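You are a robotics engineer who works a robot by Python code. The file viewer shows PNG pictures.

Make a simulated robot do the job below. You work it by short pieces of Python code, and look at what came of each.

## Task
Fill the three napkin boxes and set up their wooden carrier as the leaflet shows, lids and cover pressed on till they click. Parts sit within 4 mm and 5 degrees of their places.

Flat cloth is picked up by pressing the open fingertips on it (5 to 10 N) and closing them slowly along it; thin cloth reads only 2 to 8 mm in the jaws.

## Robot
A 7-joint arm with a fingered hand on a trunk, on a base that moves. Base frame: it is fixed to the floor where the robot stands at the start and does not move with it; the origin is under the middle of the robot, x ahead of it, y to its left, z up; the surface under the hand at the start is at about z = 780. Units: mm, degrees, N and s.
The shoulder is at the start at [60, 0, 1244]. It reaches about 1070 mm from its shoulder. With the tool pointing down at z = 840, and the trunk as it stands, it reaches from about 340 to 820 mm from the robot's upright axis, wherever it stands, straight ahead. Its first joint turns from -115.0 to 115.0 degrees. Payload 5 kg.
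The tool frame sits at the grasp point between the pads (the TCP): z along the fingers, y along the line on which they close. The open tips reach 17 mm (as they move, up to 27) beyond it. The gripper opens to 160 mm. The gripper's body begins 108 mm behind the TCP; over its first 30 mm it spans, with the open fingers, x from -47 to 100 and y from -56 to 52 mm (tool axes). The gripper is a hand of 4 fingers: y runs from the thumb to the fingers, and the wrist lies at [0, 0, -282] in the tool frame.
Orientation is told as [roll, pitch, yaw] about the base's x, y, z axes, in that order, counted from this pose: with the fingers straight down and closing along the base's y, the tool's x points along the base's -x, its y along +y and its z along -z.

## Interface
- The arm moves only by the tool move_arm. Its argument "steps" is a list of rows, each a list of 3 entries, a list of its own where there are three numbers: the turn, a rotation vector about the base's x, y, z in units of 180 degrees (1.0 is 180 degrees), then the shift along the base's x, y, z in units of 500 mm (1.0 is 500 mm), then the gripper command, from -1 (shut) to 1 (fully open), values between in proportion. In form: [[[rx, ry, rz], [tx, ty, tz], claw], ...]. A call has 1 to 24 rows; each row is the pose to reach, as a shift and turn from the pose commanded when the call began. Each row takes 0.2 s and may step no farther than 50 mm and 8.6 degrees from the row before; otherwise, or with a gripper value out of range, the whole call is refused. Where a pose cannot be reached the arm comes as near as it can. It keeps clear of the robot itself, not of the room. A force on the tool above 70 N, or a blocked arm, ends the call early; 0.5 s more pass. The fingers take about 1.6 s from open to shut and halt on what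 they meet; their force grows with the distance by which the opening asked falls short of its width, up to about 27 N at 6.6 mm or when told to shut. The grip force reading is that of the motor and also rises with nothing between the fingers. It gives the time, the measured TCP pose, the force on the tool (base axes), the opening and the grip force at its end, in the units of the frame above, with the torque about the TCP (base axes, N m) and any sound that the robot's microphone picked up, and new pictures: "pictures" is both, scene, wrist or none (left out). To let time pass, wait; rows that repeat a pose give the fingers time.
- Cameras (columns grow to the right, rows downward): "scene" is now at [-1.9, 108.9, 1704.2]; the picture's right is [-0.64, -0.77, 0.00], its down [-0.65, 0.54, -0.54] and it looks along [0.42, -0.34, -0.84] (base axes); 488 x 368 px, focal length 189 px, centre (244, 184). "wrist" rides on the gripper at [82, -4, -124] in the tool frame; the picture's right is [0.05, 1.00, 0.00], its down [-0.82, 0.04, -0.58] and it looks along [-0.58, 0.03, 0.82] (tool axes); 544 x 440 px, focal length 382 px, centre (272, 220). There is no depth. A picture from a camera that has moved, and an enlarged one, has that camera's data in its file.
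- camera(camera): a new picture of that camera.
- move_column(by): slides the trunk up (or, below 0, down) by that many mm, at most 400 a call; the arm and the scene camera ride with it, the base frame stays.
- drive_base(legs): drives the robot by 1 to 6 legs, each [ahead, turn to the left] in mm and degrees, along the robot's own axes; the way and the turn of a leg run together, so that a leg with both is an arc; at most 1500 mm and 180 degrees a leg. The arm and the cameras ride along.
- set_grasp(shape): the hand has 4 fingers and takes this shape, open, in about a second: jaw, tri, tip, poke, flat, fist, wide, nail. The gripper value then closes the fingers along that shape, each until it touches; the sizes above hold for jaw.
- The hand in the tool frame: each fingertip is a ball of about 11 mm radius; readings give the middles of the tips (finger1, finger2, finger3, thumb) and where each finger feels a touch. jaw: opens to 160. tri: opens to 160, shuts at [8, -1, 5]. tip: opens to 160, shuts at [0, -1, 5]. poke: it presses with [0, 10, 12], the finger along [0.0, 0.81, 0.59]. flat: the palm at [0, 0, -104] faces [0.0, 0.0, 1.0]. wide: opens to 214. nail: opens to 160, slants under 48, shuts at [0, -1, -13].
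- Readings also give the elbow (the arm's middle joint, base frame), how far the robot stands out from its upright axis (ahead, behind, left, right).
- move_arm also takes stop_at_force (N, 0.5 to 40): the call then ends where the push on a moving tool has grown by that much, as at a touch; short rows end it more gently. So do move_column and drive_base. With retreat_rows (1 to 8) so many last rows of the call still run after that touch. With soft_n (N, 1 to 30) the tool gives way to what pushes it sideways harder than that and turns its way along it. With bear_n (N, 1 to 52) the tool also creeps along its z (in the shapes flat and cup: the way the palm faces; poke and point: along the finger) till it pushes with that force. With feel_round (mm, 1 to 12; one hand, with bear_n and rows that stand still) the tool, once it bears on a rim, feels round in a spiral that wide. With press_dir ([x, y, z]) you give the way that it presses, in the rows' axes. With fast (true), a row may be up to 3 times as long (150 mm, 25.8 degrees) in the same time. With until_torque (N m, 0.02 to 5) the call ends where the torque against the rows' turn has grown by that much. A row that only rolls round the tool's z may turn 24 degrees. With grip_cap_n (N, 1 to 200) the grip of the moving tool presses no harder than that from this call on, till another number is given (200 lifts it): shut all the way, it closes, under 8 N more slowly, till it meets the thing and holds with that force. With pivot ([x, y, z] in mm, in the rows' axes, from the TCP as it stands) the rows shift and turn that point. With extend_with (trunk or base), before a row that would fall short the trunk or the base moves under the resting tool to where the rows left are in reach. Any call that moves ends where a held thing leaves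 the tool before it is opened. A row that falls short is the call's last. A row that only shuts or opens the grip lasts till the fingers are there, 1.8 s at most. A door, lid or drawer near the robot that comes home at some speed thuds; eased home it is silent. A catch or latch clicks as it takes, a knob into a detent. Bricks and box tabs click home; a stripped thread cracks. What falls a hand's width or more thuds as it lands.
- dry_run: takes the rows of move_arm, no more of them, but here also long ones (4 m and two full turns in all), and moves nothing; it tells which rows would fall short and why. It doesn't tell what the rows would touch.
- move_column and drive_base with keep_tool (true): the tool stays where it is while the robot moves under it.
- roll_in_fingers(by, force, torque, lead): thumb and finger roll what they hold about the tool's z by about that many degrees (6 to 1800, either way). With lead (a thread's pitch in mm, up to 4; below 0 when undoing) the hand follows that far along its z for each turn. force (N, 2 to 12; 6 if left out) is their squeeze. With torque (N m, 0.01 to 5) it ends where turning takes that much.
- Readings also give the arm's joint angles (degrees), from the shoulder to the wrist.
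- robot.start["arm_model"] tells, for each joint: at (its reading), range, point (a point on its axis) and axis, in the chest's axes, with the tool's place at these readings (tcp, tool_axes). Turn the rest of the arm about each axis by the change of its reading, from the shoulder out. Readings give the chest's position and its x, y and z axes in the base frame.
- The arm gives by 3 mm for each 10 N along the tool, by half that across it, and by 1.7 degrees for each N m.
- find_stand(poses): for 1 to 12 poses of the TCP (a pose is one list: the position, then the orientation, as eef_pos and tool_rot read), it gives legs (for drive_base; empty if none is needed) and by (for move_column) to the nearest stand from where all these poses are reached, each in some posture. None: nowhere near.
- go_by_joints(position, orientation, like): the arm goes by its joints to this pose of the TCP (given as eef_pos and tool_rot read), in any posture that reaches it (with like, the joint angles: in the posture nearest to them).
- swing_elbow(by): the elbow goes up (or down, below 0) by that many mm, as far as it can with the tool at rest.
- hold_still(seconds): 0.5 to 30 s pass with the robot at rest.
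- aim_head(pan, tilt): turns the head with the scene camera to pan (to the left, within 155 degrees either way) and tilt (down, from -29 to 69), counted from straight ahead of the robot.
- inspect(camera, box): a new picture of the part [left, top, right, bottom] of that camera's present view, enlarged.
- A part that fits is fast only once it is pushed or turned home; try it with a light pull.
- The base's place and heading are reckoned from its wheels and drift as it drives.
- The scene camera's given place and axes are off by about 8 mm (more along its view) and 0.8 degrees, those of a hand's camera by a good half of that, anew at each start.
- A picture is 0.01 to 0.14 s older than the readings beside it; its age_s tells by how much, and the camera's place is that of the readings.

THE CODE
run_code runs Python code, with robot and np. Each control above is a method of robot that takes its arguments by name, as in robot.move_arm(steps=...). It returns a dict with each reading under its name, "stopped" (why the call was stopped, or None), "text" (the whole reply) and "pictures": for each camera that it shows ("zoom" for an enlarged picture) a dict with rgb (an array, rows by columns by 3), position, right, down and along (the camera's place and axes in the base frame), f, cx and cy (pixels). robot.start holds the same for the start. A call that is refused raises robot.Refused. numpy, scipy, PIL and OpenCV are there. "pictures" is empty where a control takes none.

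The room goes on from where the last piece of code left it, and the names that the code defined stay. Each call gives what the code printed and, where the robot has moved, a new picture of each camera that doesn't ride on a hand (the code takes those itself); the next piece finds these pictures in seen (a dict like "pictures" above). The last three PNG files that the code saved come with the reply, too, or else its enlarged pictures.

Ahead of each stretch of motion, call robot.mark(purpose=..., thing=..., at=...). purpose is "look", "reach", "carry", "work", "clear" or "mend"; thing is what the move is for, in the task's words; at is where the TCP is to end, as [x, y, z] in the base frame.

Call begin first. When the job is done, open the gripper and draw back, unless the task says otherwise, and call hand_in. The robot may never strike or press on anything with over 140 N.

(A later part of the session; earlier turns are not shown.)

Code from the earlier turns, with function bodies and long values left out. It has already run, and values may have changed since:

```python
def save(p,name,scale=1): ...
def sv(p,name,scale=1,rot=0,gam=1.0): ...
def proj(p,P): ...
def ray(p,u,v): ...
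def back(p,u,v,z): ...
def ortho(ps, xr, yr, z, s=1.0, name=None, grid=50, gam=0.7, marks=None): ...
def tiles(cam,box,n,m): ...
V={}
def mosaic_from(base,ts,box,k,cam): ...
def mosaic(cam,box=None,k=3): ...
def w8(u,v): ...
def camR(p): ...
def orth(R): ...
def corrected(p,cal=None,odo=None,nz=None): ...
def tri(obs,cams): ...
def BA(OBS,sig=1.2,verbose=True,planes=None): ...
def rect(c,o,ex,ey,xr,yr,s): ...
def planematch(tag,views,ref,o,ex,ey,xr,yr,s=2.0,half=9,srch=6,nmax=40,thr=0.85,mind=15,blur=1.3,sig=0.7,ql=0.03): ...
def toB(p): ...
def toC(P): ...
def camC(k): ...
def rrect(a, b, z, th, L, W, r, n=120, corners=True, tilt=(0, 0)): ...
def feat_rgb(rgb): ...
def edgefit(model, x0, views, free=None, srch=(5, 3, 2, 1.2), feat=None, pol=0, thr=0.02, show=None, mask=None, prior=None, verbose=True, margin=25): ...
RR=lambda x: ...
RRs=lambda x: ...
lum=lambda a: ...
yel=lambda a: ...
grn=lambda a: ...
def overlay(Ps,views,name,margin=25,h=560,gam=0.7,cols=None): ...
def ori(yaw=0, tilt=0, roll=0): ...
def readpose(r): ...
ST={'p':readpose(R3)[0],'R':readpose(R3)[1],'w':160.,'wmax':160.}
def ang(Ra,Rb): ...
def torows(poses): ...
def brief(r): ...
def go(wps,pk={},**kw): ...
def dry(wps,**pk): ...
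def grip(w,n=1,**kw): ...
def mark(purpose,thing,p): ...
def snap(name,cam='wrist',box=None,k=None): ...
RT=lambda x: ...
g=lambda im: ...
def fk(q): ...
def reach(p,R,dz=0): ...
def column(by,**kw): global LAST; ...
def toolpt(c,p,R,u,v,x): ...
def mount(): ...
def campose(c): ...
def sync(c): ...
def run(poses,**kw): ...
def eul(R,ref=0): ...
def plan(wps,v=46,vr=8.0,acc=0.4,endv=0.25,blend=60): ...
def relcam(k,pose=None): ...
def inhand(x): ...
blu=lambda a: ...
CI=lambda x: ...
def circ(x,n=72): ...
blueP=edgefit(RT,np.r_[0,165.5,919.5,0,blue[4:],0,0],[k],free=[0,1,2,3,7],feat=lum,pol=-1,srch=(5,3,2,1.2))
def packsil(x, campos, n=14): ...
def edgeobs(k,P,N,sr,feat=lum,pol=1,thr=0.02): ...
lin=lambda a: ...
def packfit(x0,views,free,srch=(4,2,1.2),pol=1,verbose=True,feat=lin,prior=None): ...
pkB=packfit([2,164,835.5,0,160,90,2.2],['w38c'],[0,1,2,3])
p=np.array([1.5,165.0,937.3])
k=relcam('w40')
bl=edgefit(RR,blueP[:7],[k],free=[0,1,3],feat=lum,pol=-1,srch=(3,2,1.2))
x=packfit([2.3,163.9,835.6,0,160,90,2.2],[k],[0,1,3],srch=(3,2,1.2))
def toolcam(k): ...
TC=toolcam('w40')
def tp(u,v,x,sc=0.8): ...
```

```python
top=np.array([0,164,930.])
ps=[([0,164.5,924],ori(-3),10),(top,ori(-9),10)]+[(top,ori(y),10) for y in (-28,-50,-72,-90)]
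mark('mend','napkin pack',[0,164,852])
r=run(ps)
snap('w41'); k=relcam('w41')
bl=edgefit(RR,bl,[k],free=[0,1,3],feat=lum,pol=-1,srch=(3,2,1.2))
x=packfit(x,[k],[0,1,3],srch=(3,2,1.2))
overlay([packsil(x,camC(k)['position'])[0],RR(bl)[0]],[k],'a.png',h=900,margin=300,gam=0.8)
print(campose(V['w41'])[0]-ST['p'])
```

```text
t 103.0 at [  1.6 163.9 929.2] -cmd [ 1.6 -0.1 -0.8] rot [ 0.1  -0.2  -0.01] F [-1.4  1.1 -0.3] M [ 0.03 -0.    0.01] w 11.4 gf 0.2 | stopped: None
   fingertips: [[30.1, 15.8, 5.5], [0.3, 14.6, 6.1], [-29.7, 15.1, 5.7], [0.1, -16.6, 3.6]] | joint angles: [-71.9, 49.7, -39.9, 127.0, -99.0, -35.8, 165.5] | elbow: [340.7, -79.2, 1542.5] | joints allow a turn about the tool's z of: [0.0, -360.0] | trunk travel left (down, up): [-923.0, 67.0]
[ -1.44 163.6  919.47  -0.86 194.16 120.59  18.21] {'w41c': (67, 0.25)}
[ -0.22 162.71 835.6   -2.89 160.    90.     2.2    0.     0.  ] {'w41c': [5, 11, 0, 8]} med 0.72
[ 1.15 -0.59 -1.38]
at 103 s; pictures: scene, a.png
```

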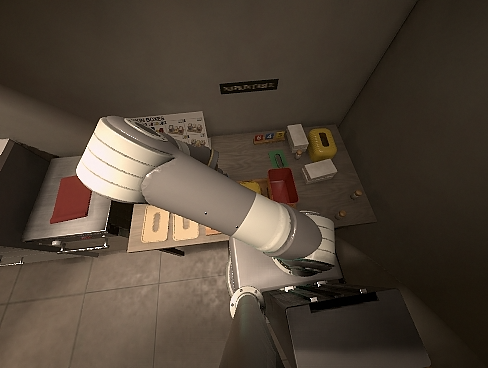

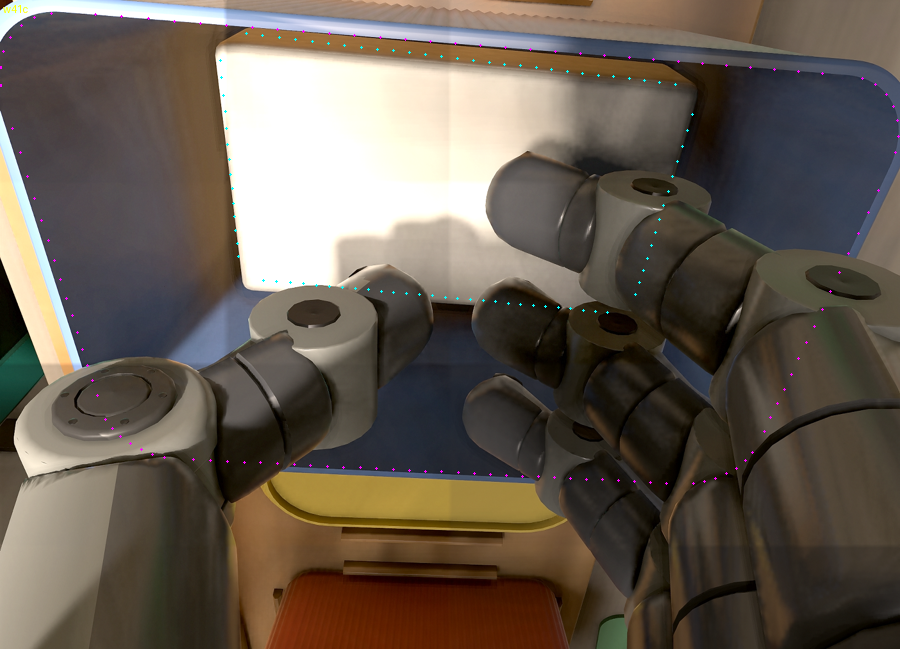

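```python
x=packfit([2,161.5,835.6,-1,160,90,2.2],[k],[0,1,3],srch=(3,2,1.2),feat=lum)
ortho(camC(k),(-110,110),(90,240),834.5,5,'a.png',grid=10,gam=0.8)
ortho(camC(k),(-110,110),(90,240),919.5,5,'b.png',grid=10,gam=0.8)
```

```text
[ -0.74 161.87 835.6   -1.46 160.    90.     2.2    0.     0.  ] {'w41c': [1, 14, 0, 7]} med 0.13
at 103 s; pictures: a.png, b.png
```

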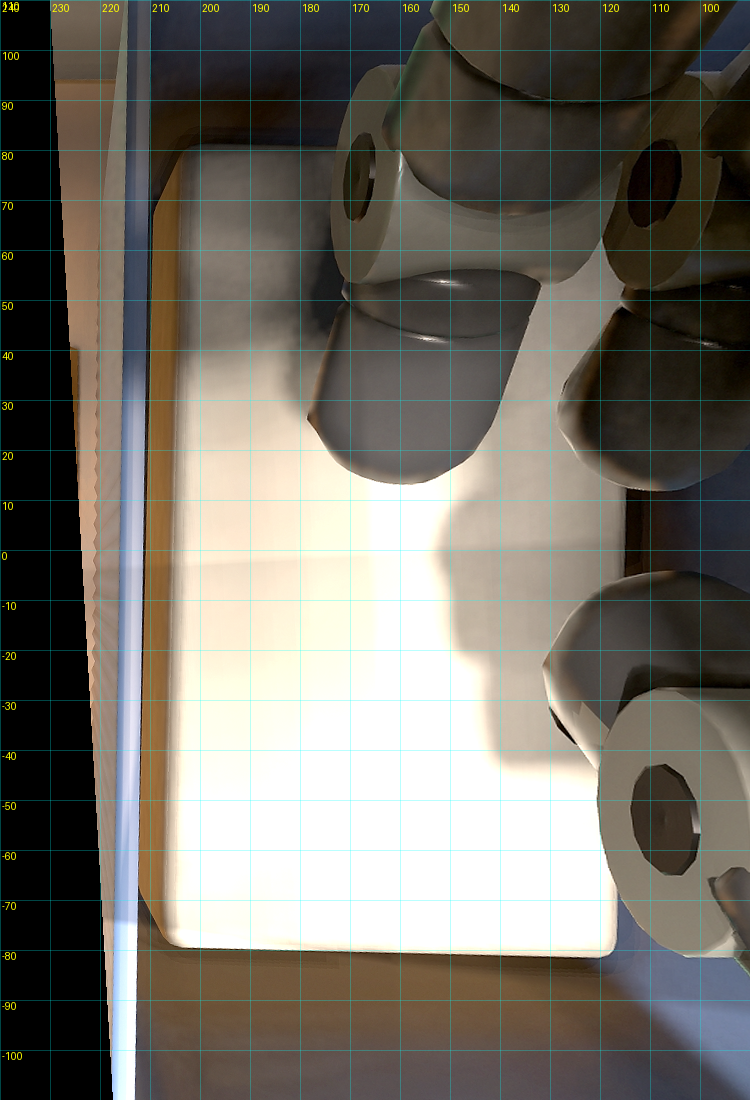

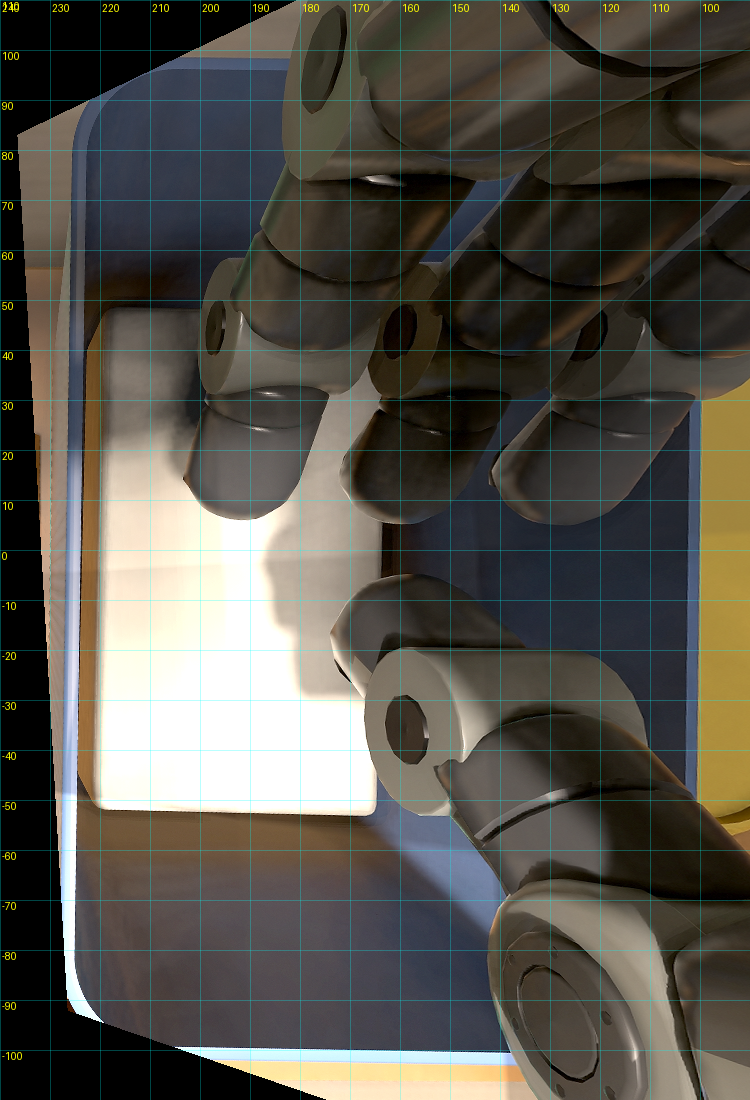

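```python
ST['p']=ST['p']+[1.2,-0.3,-1.0]
r=go([([0,162.5,860],)],pk=dict(v=22),stop_at_force=None) if False else go([([0,162.5,860],)],pk=dict(v=22))
r=go([([0,162.5,846],)],pk=dict(v=2.5,acc=1,endv=1),stop_at_force=2.5)
snap('w42'); k=relcam('w42'); sv(V['w42'],'a.png',0.6,0,0.8)
```

```text
rows 6
t 104.6 at [ -0.7 162.9 860. ] -cmd [-0.7  0.4  0. ] rot [ 0.1  -0.3   0.29] F [ 0.6  0.5 -0.5] M [ 0.01 -0.01  0.  ] w 11.4 gf 0.0 | stopped: None
   fingertips: [[30.1, 15.8, 5.5], [0.3, 14.6, 6.1], [-29.7, 15.1, 5.7], [0.1, -16.6, 3.6]] | joint angles: [-65.7, 57.9, -31.6, 123.3, -88.2, -30.6, 153.5] | elbow: [383.8, -73.8, 1488.5] | joints allow a turn about the tool's z of: [20.0, -350.0] | trunk travel left (down, up): [-923.0, 67.0]
rows 6
t 106.0 at [ -0.7 164.3 854.7] -cmd [0. 0. 0.] rot [ 0.2  -0.3   0.29] F [0.4 1.  2.2] M [0.04 0.04 0.  ] w 10.5 gf 0.1 | stopped: stopped in row 4: the force on the tool changed by as much as was asked; the commanded pose now lies on the row's line, as far along as the tool got
   fingertips: [[30.1, 15.8, 5.5], [0.3, 14.6, 6.1], [-29.7, 15.1, 5.7], [0.1, -16.6, 3.6]] | touch: [-, -, -, [-1.7, -18.7, 18.7]] | joint angles: [-65.2, 58.5, -31.0, 122.9, -87.2, -30.2, 152.5] | elbow: [389.1, -72.3, 1484.3] | joints allow a turn about the tool's z of: [20.0, -350.0] | trunk travel left (down, up): [-923.0, 67.0] | stopped in row 4: the force on the tool changed by as much as was asked; the commanded pose now lies on the row's line, as far along as the tool got
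at 106 s; pictures: scene, a.png
```

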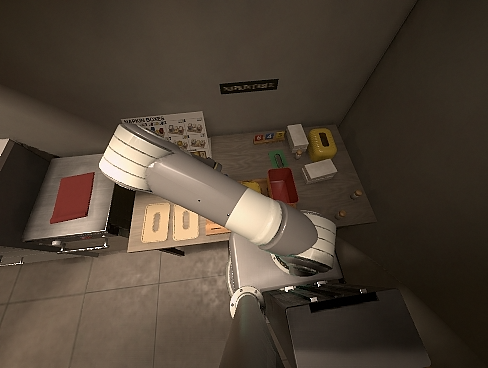

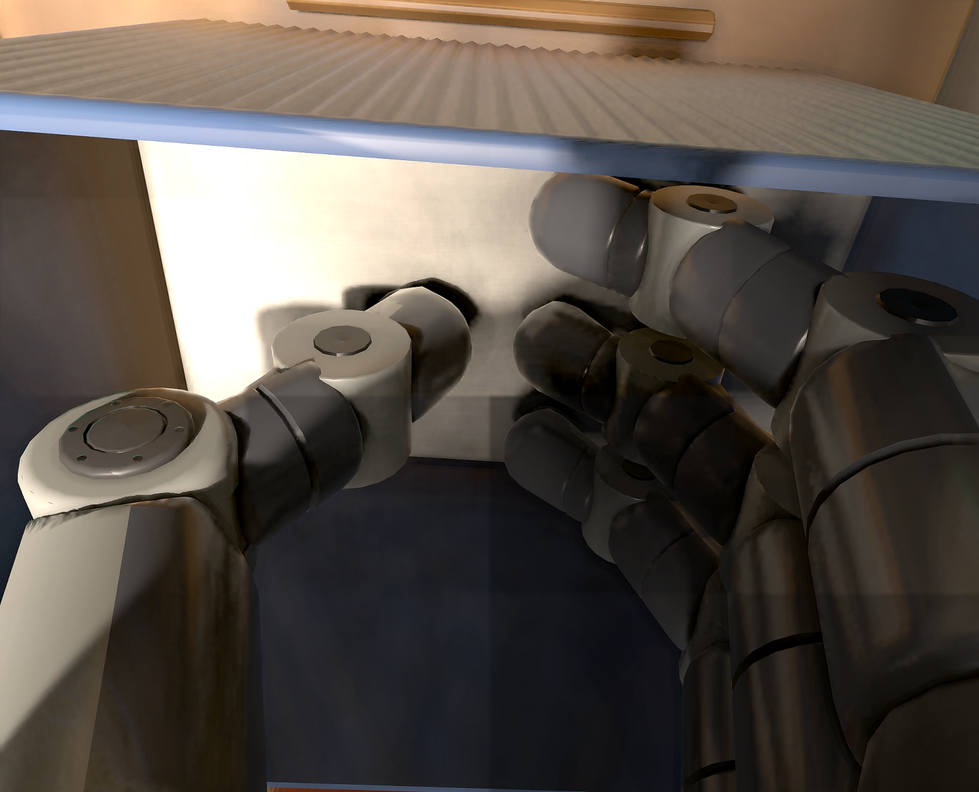

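```python
ST['p'][1]=162.5; ST['p'][0]=0; V['w42']['cmd']=(ST['p'].copy(),ST['R'].copy()); k=relcam('w42')
xa=packfit([0,161,836,-1.2,160,90,2.2],[k],[0,1,3],srch=(3,2,1.2),feat=lum)
def ribgap(k,sc=0.6):
    c=camC(k); ortho(c,(-70,70),(205,240),794,10,'b.png',grid=5,gam=0.9)
p=ST['p'].copy()
r=run([(p+[0,0,-1.2],ST['R'],10),(p+[-0.9,1.1,-1.2],ST['R'],10),(p+[-1.9,2.4,-1.2],ST['R'],10)])
snap('w43'); k=relcam('w43')
xb=packfit(xa,[k],[0,1,3],srch=(3,2,1.2),feat=lum)
overlay([packsil(xb,camC(k)['position'])[0]],[k],'a.png',h=700,margin=300,gam=0.8)
ribgap(k)
```

```text
[  0.76 160.93 836.    -1.68 160.    90.     2.2    0.     0.  ] {'w42c': [8, 13, 0, 5]} med 0.06
t 106.9 at [ -2.4 165.  854.5] -cmd [-0.5  0.1  1. ] rot [ 0.2  -0.3   0.29] F [ 0.8 -0.2  3.8] M [-0.    0.06  0.  ] w 11.1 gf 0.1 | stopped: None
   fingertips: [[30.1, 15.8, 5.5], [0.3, 14.6, 6.1], [-29.7, 15.1, 5.7], [0.1, -16.6, 3.6]] | touch: [-, -, -, [-1.0, -18.7, 19.2]] | joint angles: [-65.4, 58.5, -30.9, 122.9, -87.4, -30.1, 152.8] | elbow: [386.3, -69.9, 1485.7] | joints allow a turn about the tool's z of: [20.0, -350.0] | trunk travel left (down, up): [-923.0, 67.0]
[ -0.49 161.37 836.    -1.38 160.    90.     2.2    0.     0.  ] {'w43c': [4, 13, 0, 8]} med 0.11
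at 107 s; pictures: scene, a.png, b.png
```

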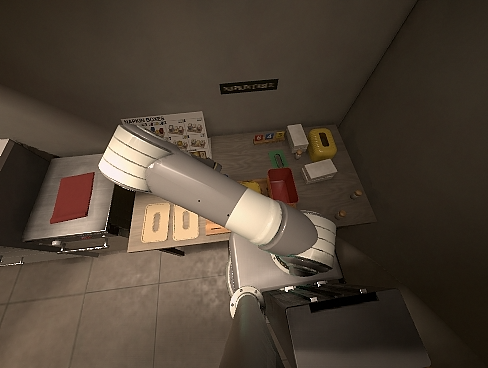

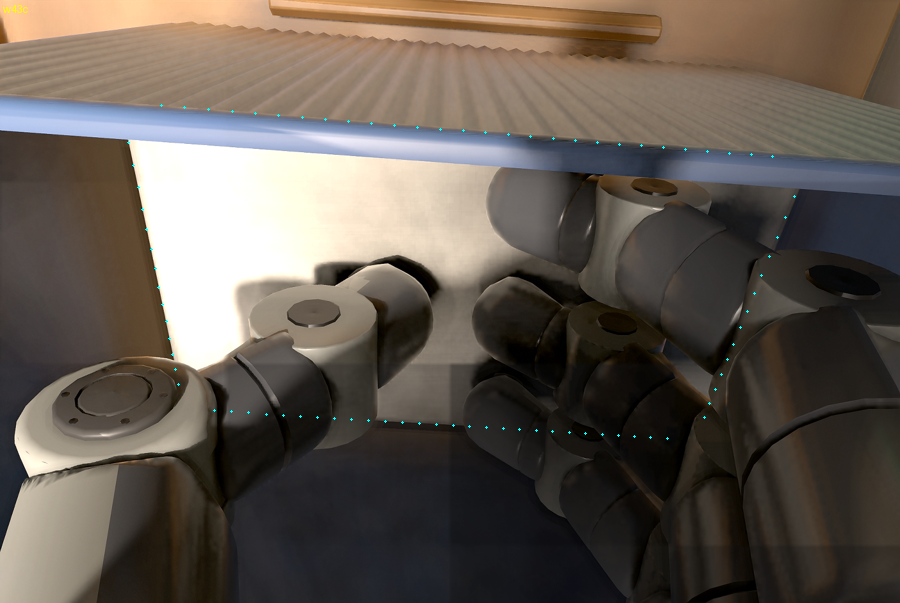

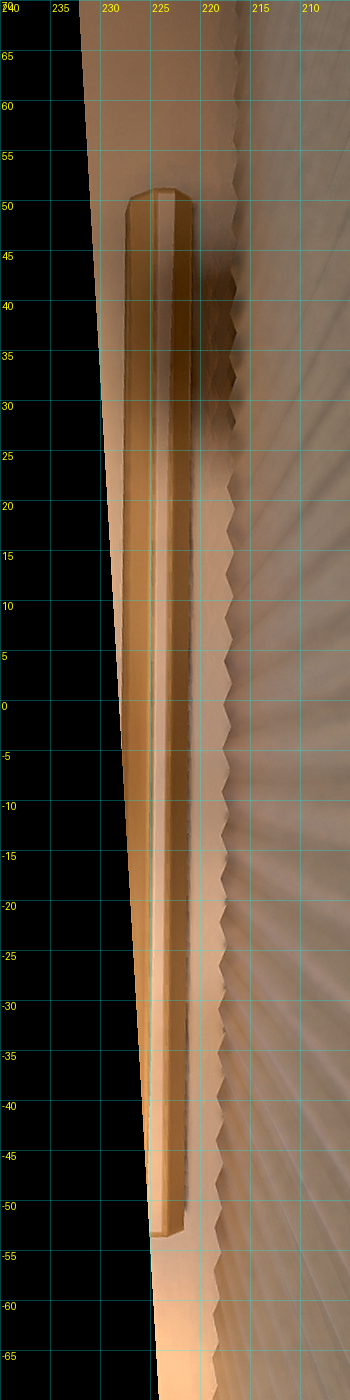

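```python
p=ST['p'].copy()
r=run([(p+[0,1.5,-0.3],ST['R'],10),(p+[0,3.0,-0.3],ST['R'],10)])
snap('w44'); k=relcam('w44')
xb=packfit(xb,[k],[0,1,3],srch=(3,2,1.2),feat=lum)
overlay([packsil(xb,camC(k)['position'])[0]],[k],'a.png',h=700,margin=300,gam=0.8)
ribgap(k)
```

```text
t 107.7 at [ -2.4 166.8 854. ] -cmd [-0.5 -1.1  0.8] rot [ 0.1  -0.2   0.39] F [ 0.1 -0.1  7.1] M [-0.04  0.12 -0.03] w 10.4 gf 0.0 | stopped: None
   fingertips: [[30.1, 15.8, 5.5], [0.3, 14.6, 6.1], [-29.7, 15.1, 5.7], [0.1, -16.6, 3.6]] | touch: [-, -, -, [-0.2, -18.2, 19.0]] | joint angles: [-65.6, 58.6, -30.9, 122.6, -88.0, -30.2, 153.8] | elbow: [385.0, -71.2, 1485.7] | joints allow a turn about the tool's z of: [20.0, -350.0] | trunk travel left (down, up): [-923.0, 67.0]
[ -0.2  162.5  836.    -1.05 160.    90.     2.2    0.     0.  ] {'w44c': [4, 14, 0, 6]} med 0.16
at 108 s; pictures: scene, a.png, b.png
```

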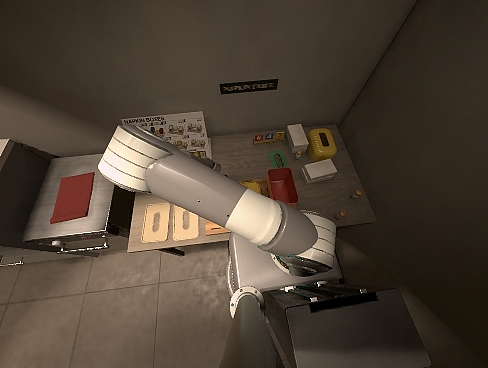

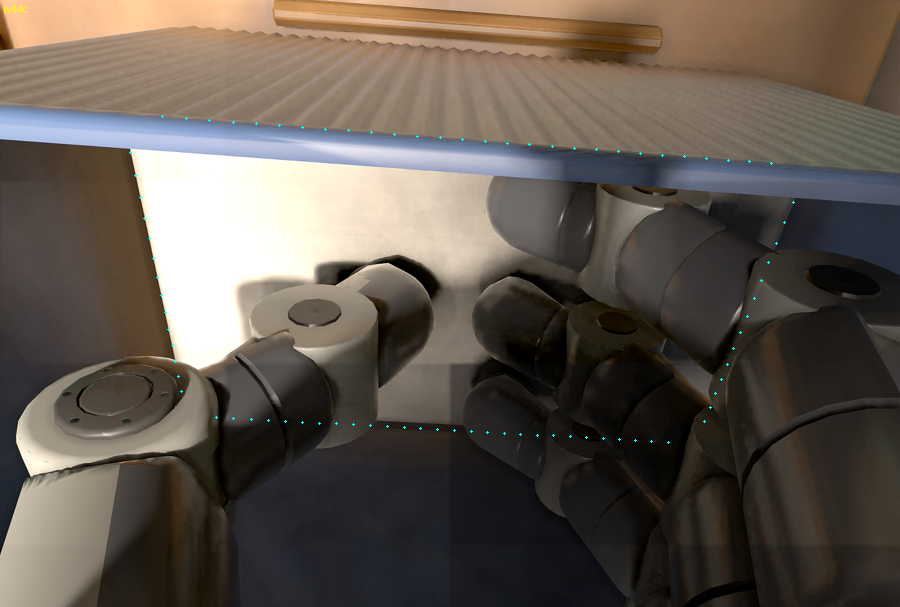

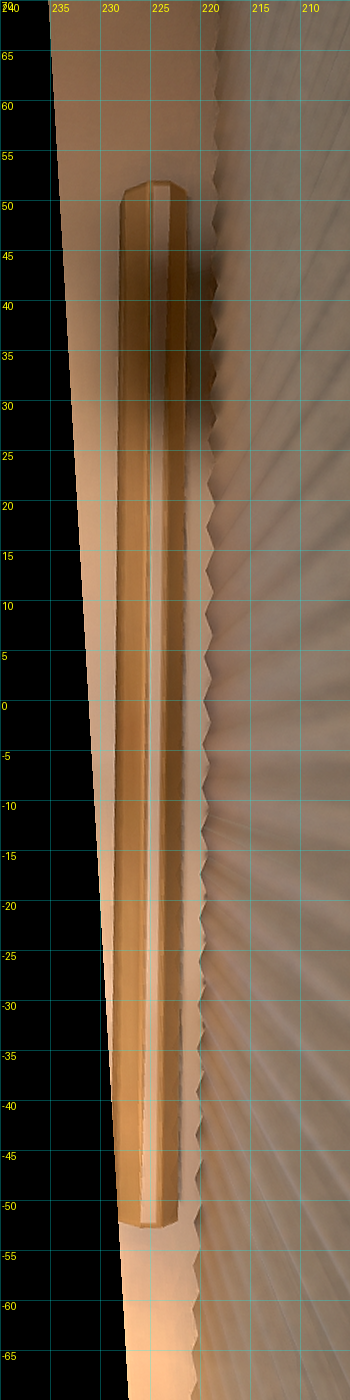

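```python
wp=[([-1,166,960],ori(-90),10,35),([45,-120,965],ori(-85),70),([102,-410,955],ori(-80.2),110,40),([104,-412,905],ori(-80.2),110)]
dry(wp)
mark('reach','napkin pack',[104,-412,857])
r=go(wp)
snap('w45'); k=relcam('w45')
x=packfit([102.1,-412.5,860.5,99.8,160,90,2.2],[k],[0,1,2,3],feat=lum)
overlay([packsil(x,camC(k)['position'])[0]],[k],'a.png',h=700,margin=300,gam=0.8)
print(campose(V['w45'])[0]-ST['p'])
snap('s45','scene',[170,110,330,250]); sv(V['s45'],'b.png',1.4,0,0.8)
```

```text
18 rows: every row is in reach
fingertips at the last pose, as now bent (base frame): [[534.0, -728.0, 898.0], [532.0, -758.0, 898.0], [531.0, -788.0, 898.0], [500.0, -757.0, 900.0]]
rows 18
t 111.8 at [ 103.7 -412.6  904.2] -cmd [-0.3 -0.6 -0.8] rot [ 0.35 -0.24 -0.01] F [-0.6 -0.4  0.4] M [ 0.04 -0.02  0.01] w 106.4 gf 0.0 | stopped: None
   fingertips: [[30.4, 65.2, 6.2], [-0.5, 65.0, 6.9], [-29.9, 65.2, 6.9], [0.2, -66.5, 4.2]] | joint angles: [3.7, 66.4, -47.3, 101.2, -97.3, -54.7, 99.6] | elbow: [517.4, -456.8, 1444.2] | joints allow a turn about the tool's z of: [70.0, -300.0] | trunk travel left (down, up): [-923.0, 67.0]
[ 103.91 -412.97  863.24   98.91  160.     90.      2.2     0.      0.  ] {'w45c': [0, 14, 26, 26]} med 0.24
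[ 0.18 -0.7  -3.15]
at 112 s; pictures: scene, a.png, b.png
```

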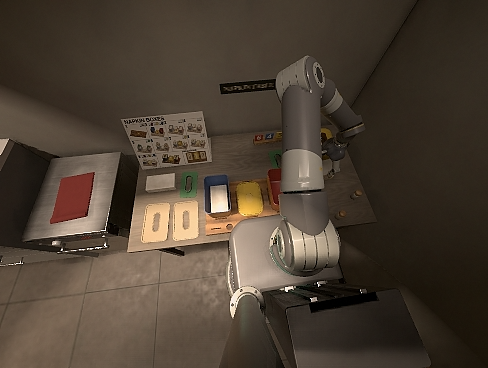

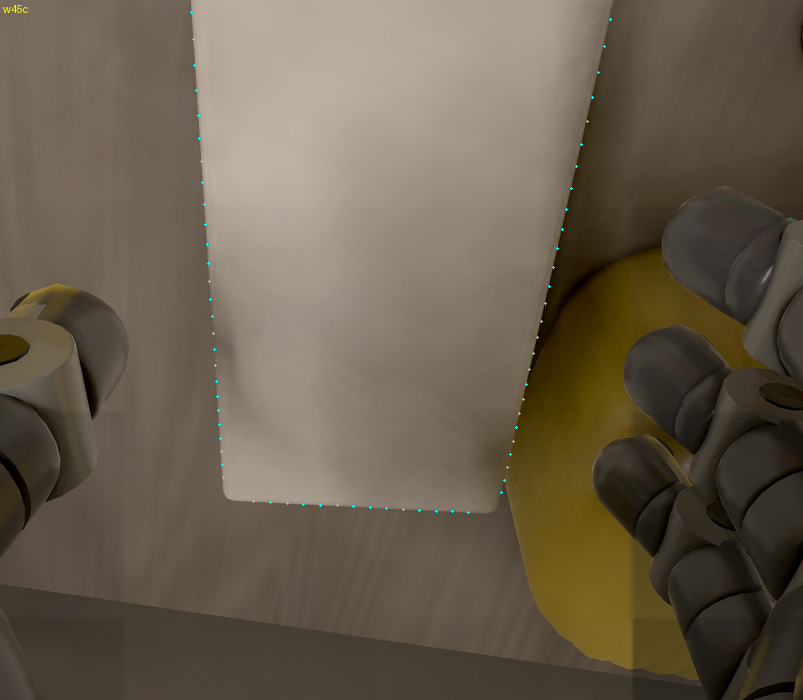

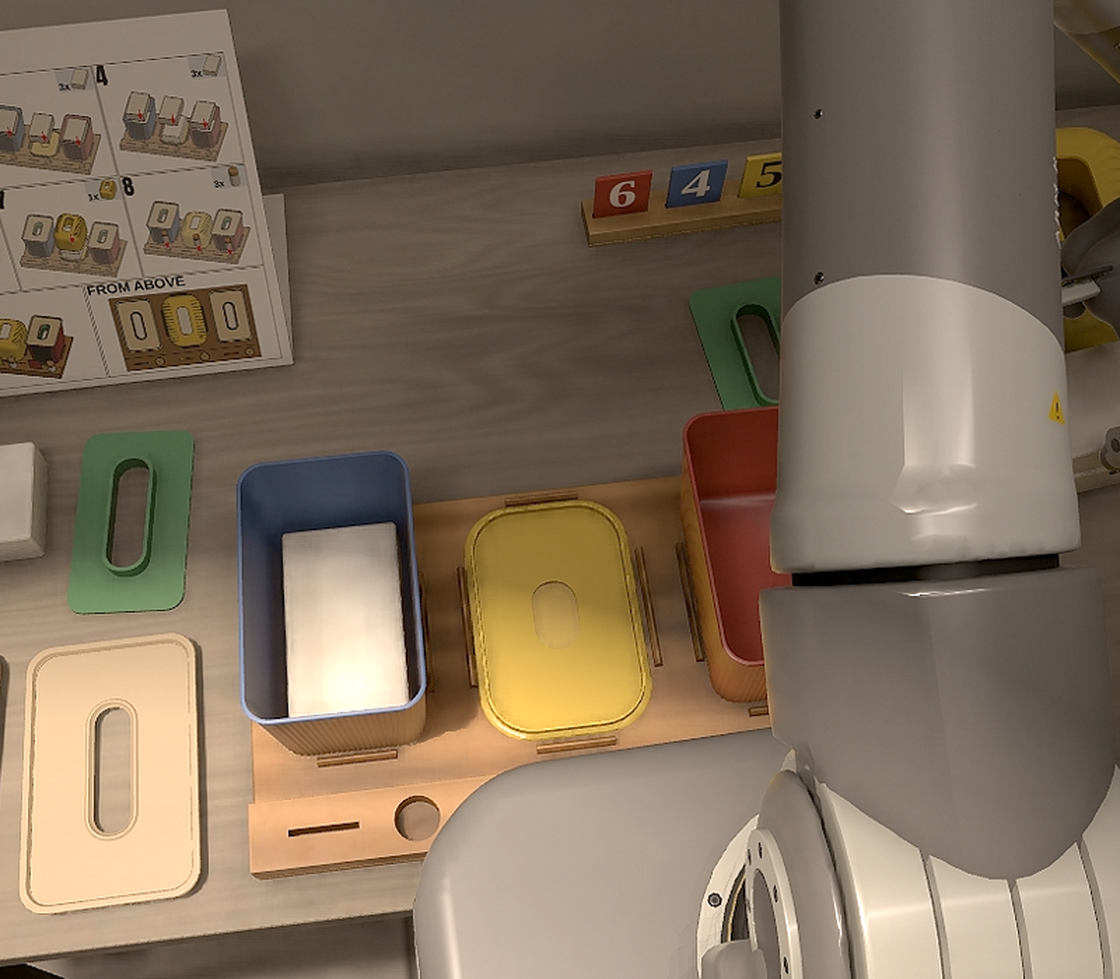

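```python
b_=edgefit(RR,blueP[:7],['s45'],free=[0,1,3],feat=lum,pol=-1,srch=(3,2,1.2))
pk_=packfit([0.5,163.5,836,-1,160,90,2.2],['s45'],[0,1,3],srch=(3,2,1.2),feat=lum)
y_=edgefit(RR,[1,2,796,0,198.2,135.3,39.4],['s45'],free=[0,1,3],feat=yel,pol=1,thr=0.01,srch=(3,2,1.2))
ortho(camC('s45'),(-180,130),(-200,260),795,3.4,'b.png',grid=20,gam=0.8)
x=packfit([102.1,-412.5,861.5,99.8,160,90,2.2],[k],[0,1,3],feat=lin,srch=(2,1.2))
overlay([packsil(x,camC(k)['position'])[0]],[k],'a.png',h=700,margin=300,gam=0.8)
```

```text
[ -2.63 165.17 919.47  -0.32 194.16 120.59  18.21] {'s45': (89, 0.25)}
[ -0.96 164.38 836.    -0.36 160.    90.     2.2    0.     0.  ] {'s45': [14, 0, 28, 0]} med 0.01
[ -0.88   1.56 796.    -0.28 198.2  135.3   39.4 ] {'s45': (79, 0.22)}
[ 103.78 -414.62  861.5    98.81  160.     90.      2.2     0.      0.  ] {'w45c': [0, 14, 26, 25]} med 0.37
at 112 s; pictures: b.png, a.png
```

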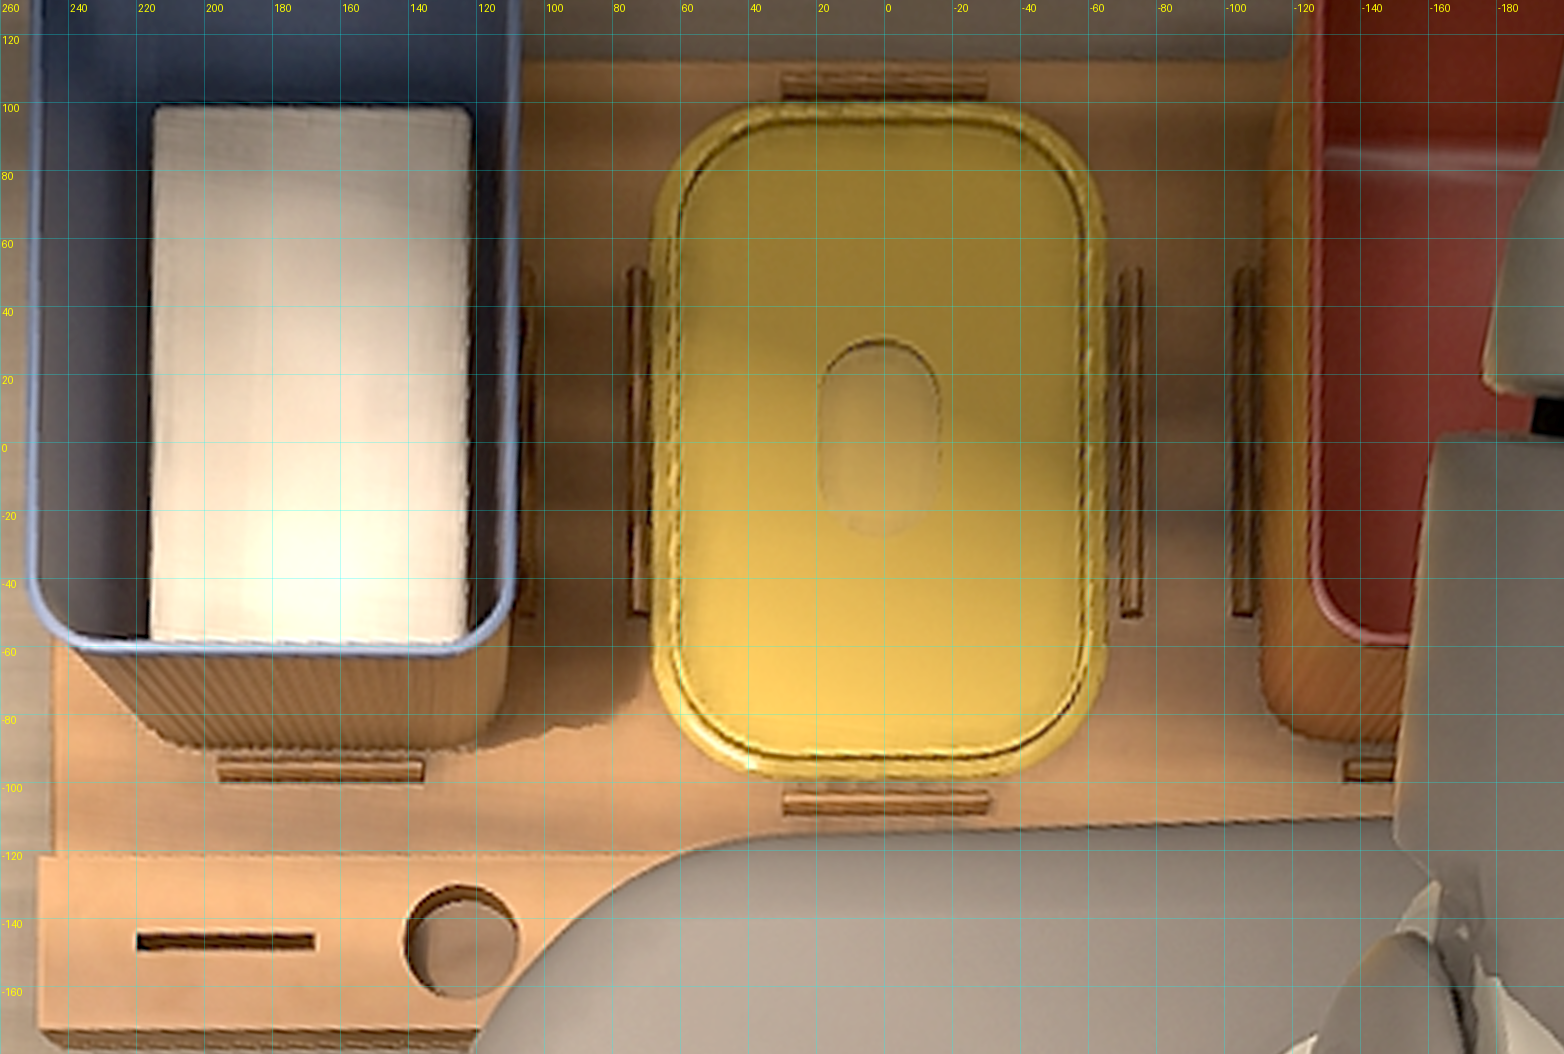

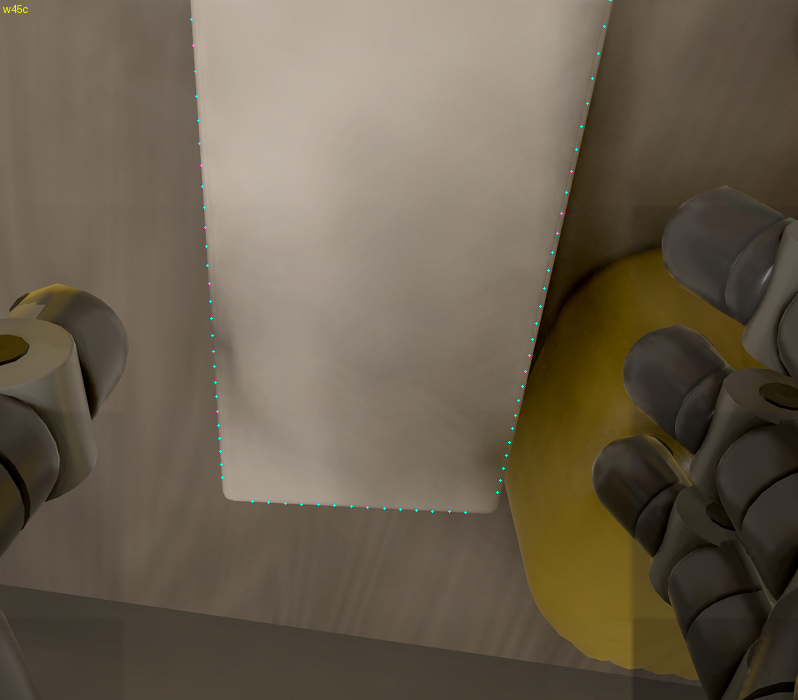

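```python
ST['p']=ST['p']+[0,-0.4,-1.4]
r=go([([105.6,-412.6,857.3],ori(-80.4),106)],pk=dict(v=25))
r=grip(0,grip_cap_n=10)
snap('w46'); k=relcam('w46')
x=packfit([102.6,-413,860.5,99.6,160,90,2.2],[k],[0,1,2,3],feat=lin,srch=(3,2,1.2))
overlay([packsil(x,camC(k)['position'])[0]],[k],'a.png',h=700,margin=300,gam=0.8)
print(inhand(x)[0])
```

```text
rows 4
t 112.9 at [ 105.1 -411.9  857.4] -cmd [-0.5  0.7  0.1] rot [ 0.26 -0.36  0.19] F [ 0.5 -1.3  0.5] M [ 0.03  0.02 -0.01] w 108.3 gf 0.0 | stopped: None
   fingertips: [[29.5, 63.6, 5.9], [-0.6, 64.2, 5.9], [-30.6, 64.1, 7.4], [0.2, -66.1, 3.8]] | joint angles: [5.5, 71.0, -44.3, 98.5, -94.5, -51.7, 97.3] | elbow: [523.6, -472.3, 1414.8] | joints allow a turn about the tool's z of: [70.0, -300.0] | trunk travel left (down, up): [-923.0, 67.0]
t 114.4 at [ 105.1 -411.9  857.4] -cmd [-0.5  0.7  0.1] rot [ 0.26 -0.36  0.19] F [-0.7 -1.  -0.5] M [ 0.03 -0.   -0.05] w 86.5 gf 9.9 | stopped: None
   mean force: [0.13, 0.09, 0.01] | fingertips: [[30.1, 51.5, 6.6], [0.0, 50.7, 6.2], [-30.3, 50.5, 7.1], [0.4, -59.6, 4.1]] | touch: [[30.4, 41.4, 6.0], [-0.1, 41.4, 5.5], [-30.4, 40.7, 6.5], [-0.6, -47.6, 3.9]] | joint angles: [5.5, 71.0, -44.3, 98.5, -94.6, -51.7, 97.3] | elbow: [523.6, -472.3, 1414.8] | joints allow a turn about the tool's z of: [70.0, -300.0] | trunk travel left (down, up): [-923.0, 67.0]
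[ 101.75 -414.88  860.67   98.73  160.     90.      2.2     0.      0.  ] {'w46c': [0, 14, 22, 15]} med 0.35
[-1.6  -4.18 -3.37]
at 114 s; pictures: scene, a.png
```

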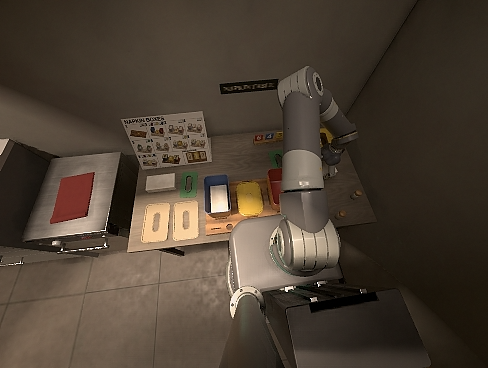

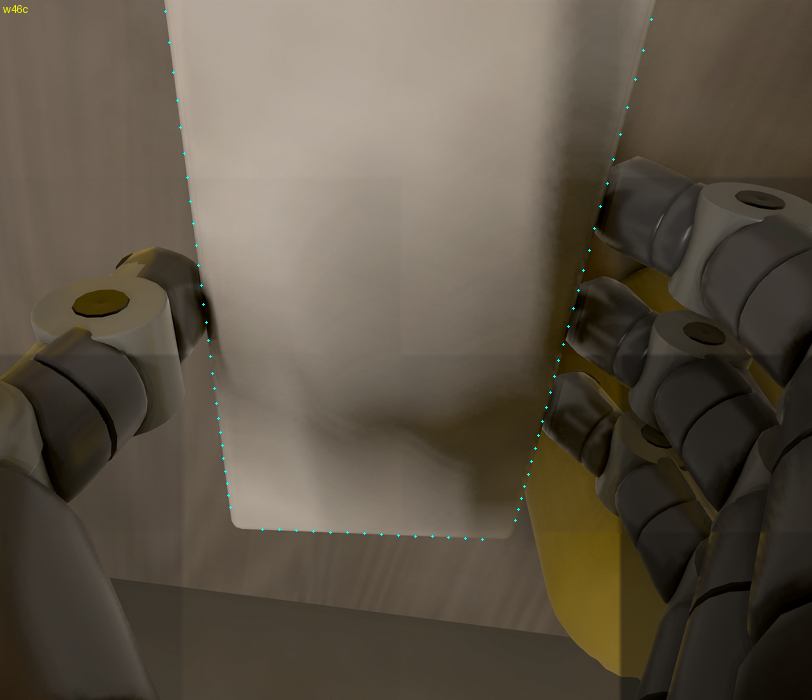

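```python
mark('carry','napkin pack',[-1.5,-160,937])
wp=[([100,-405,975],ori(-74),0,60),([-1.5,-160,988],ori(-0.2),0,22),([-1.5,-160,962],)]
r=go(wp,grip_cap_n=10)
r=go([([-1.5,-160,937.5],)],pk=dict(v=11,acc=0.7,endv=0.3),grip_cap_n=3)
snap('w47'); k=relcam('w47')
x=packfit([-1,-163.3,941,0,160,90,2.2],[k],[0,1,2,3],feat=lin,srch=(3,2,1.2))
rd=lambda a:(a[...,0]-a[...,1])/(a.sum(2)+30)
ro=edgefit(RR,np.r_[-0.6,-164.5,919.5,-0.6,199.6,125.8,21],[k],free=[0,1,3],feat=rd,pol=1,thr=0.01,srch=(3,2,1.2))
overlay([packsil(x,camC(k)['position'])[0],RR(ro)[0]],[k],'a.png',h=800,margin=300,gam=0.8)
print(campose(V['w47'])[0]-ST['p'])
```

```text
rows 14
t 117.7 at [  -3.4 -160.2  961.4] -cmd [-1.9 -0.2 -0.6] rot [0.2  0.5  0.19] F [-1.3 -0.5 -1.6] M [0.01 0.   0.  ] w 85.9 gf 10.0 | stopped: None
   fingertips: [[29.9, 51.4, 6.2], [-0.2, 51.3, 7.5], [-30.3, 50.5, 7.1], [-0.3, -58.5, 3.8]] | touch: [[30.0, 42.1, 7.2], [-0.2, 41.5, 6.2], [-30.8, 41.9, 6.9], [-0.7, -48.7, 3.7]] | joint angles: [-26.0, 40.9, -43.4, 140.1, -97.4, -32.5, 17.9] | elbow: [439.2, -294.9, 1586.9] | joints allow a turn about the tool's z of: [150.0, -230.0] | trunk travel left (down, up): [-923.0, 67.0]
rows 4
t 118.9 at [  -1.5 -158.4  937.8] -cmd [0.  1.6 0.3] rot [0.3  0.4  0.09] F [ 1.2 -0.4 -1. ] M [0.03 0.03 0.01] w 86.6 gf 3.5 | stopped: None
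   fingertips: [[29.9, 51.4, 6.2], [-0.2, 51.3, 7.5], [-30.3, 50.5, 7.1], [0.1, -59.0, 3.5]] | touch: [[29.7, 42.0, 6.7], [0.2, 42.5, 7.3], [-30.8, 42.1, 6.7], [0.2, -48.2, 4.1]] | joint angles: [-22.6, 44.2, -39.1, 139.0, -91.0, -30.9, 11.9] | elbow: [452.8, -304.4, 1565.0] | joints allow a turn about the tool's z of: [160.0, -230.0] | trunk travel left (down, up): [-923.0, 67.0]
[  -0.33 -163.31  941.23   -0.91  160.     90.      2.2     0.      0.  ] {'w47c': [11, 0, 25, 26]} med 0.58
[   1.62 -164.48  919.5    -0.91  199.6   125.8    21.  ] {'w47c': (38, 0.46)}
[-0.59 -0.02 -0.34]
at 119 s; pictures: scene, a.png
```

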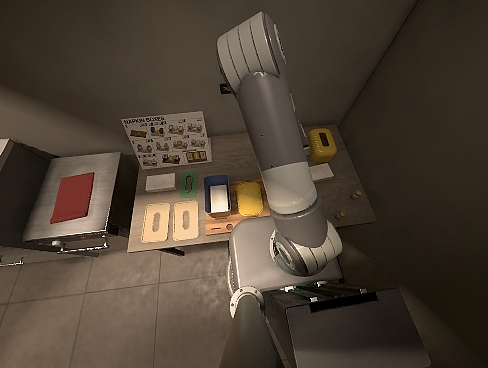

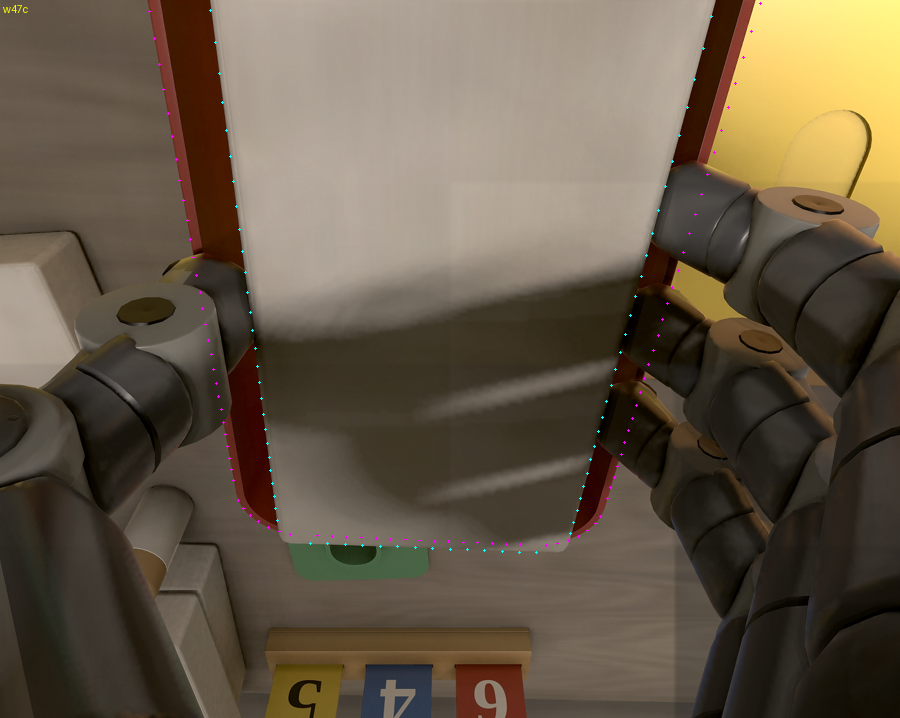

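```python
mark('clear','napkin pack',ST['p'])
r=grip(98,grip_cap_n=3)
snap('w48'); k=relcam('w48')
ri=edgefit(RR,np.r_[0.5,-165,919.5,-0.6,194.3,120.5,18.2],[k],free=[0,1,3],feat=lum,pol=-1,srch=(3,2,1.2))
x=packfit([0,-165,836,0,160,90,2.2],[k],[0,1,3],feat=lum,srch=(8,5,3,1.5))
overlay([packsil(x,camC(k)['position'])[0],RR(ri)[0]],[k],'a.png',h=800,margin=300,gam=0.8)
```

```text
t 120.1 at [  -1.8 -158.3  938.1] -cmd [-0.3  1.7  0.6] rot [0.3  0.4  0.09] F [-0.2 -0.9 -0.3] M [-0.02 -0.02 -0.01] w 97.3 gf 0.0 | stopped: None
   mean force: [-0.13, 0.09, -0.28] | fingertips: [[29.6, 59.1, 6.6], [-0.4, 59.0, 6.8], [-30.4, 58.8, 7.5], [0.3, -62.3, 4.3]] | joint angles: [-22.6, 44.2, -39.1, 139.1, -91.1, -30.9, 11.9] | elbow: [459.9, -304.9, 1570.7] | joints allow a turn about the tool's z of: [160.0, -230.0] | trunk travel left (down, up): [-923.0, 67.0] | heard: thud
[   1.15 -164.41  919.5    -0.9   194.3   120.5    18.2 ] {'w48c': (63, 0.68)}
[  -0.32 -165.94  836.     -0.66  160.     90.      2.2     0.      0.  ] {'w48c': [14, 0, 17, 22]} med 0.42
at 120 s; pictures: scene, a.png
```

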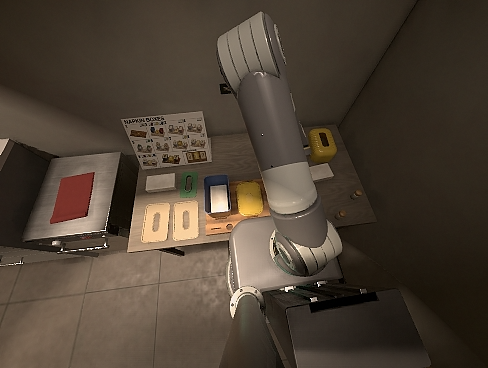

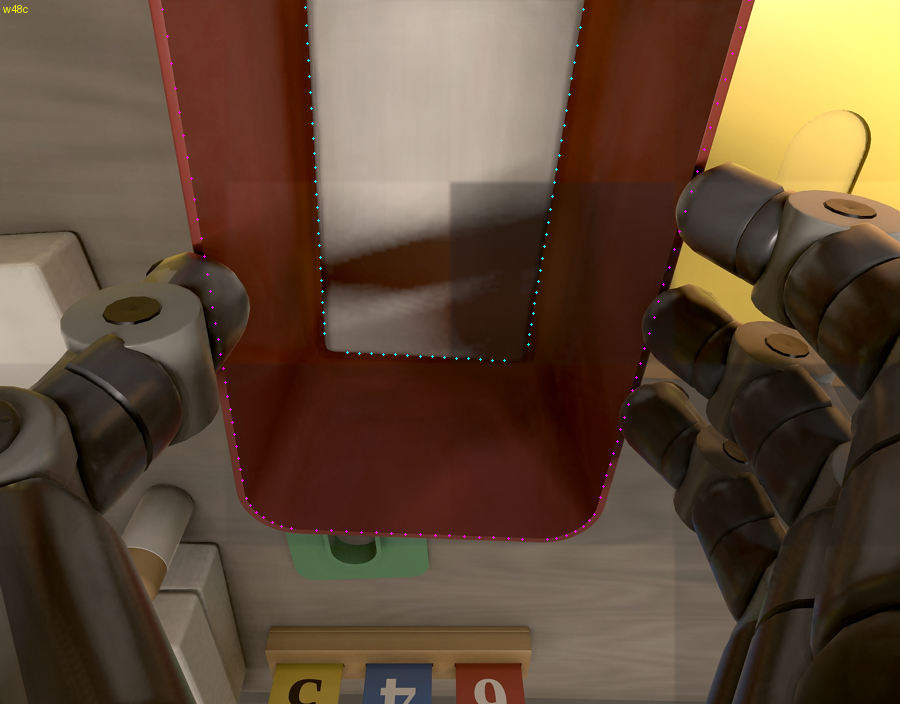

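```python
pkR=x.copy()
wp=[([0,-160,958],None,98,20),([250,-300,960],ori(2),100),([372,-340,905],ori(3),100)]
dry(wp+[([372,-340,857],)])
mark('reach','napkin pack',[372,-340,857])
r=go(wp,grip_cap_n=10)
snap('w49'); k=relcam('w49')
x=packfit([353.7,-342.7,860.5,3,160,90,2.2],[k],[0,1,2,3],feat=lum)
overlay([packsil(x,camC(k)['position'])[0]],[k],'a.png',h=800,margin=600,gam=0.7)
print(campose(V['w49'])[0]-ST['p'])
snap('s49','scene',[200,110,360,250]); sv(V['s49'],'b.png',1.4,0,0.8)
```

```text
13 rows: every row is in reach
fingertips at the last pose, as now bent (base frame): [[774.0, -681.0, 851.0], [804.0, -685.0, 851.0], [833.0, -690.0, 850.0], [785.0, -805.0, 853.0]]
rows 12
t 123.0 at [ 371.4 -338.9  905.7] -cmd [-0.6  1.1  0.7] rot [0.47 0.53 0.09] F [-0.6 -0.2 -0.5] M [ 0.   -0.02  0.03] w 99.5 gf 0.1 | stopped: None
   fingertips: [[29.6, 59.1, 6.6], [-0.1, 59.7, 7.0], [-30.3, 60.4, 6.7], [0.3, -62.3, 4.3]] | joint angles: [7.8, 83.7, -42.1, 42.7, -110.8, -77.6, 72.9] | elbow: [528.0, -489.3, 1327.5] | joints allow a turn about the tool's z of: [100.0, -250.0] | trunk travel left (down, up): [-923.0, 67.0]
[ 354.79 -341.78  861.67    3.02  160.     90.      2.2     0.      0.  ] {'w49c': [14, 0, 21, 22]} med 0.36
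[-1.21 -0.59 -0.72]
at 123 s; pictures: scene, a.png, b.png
```

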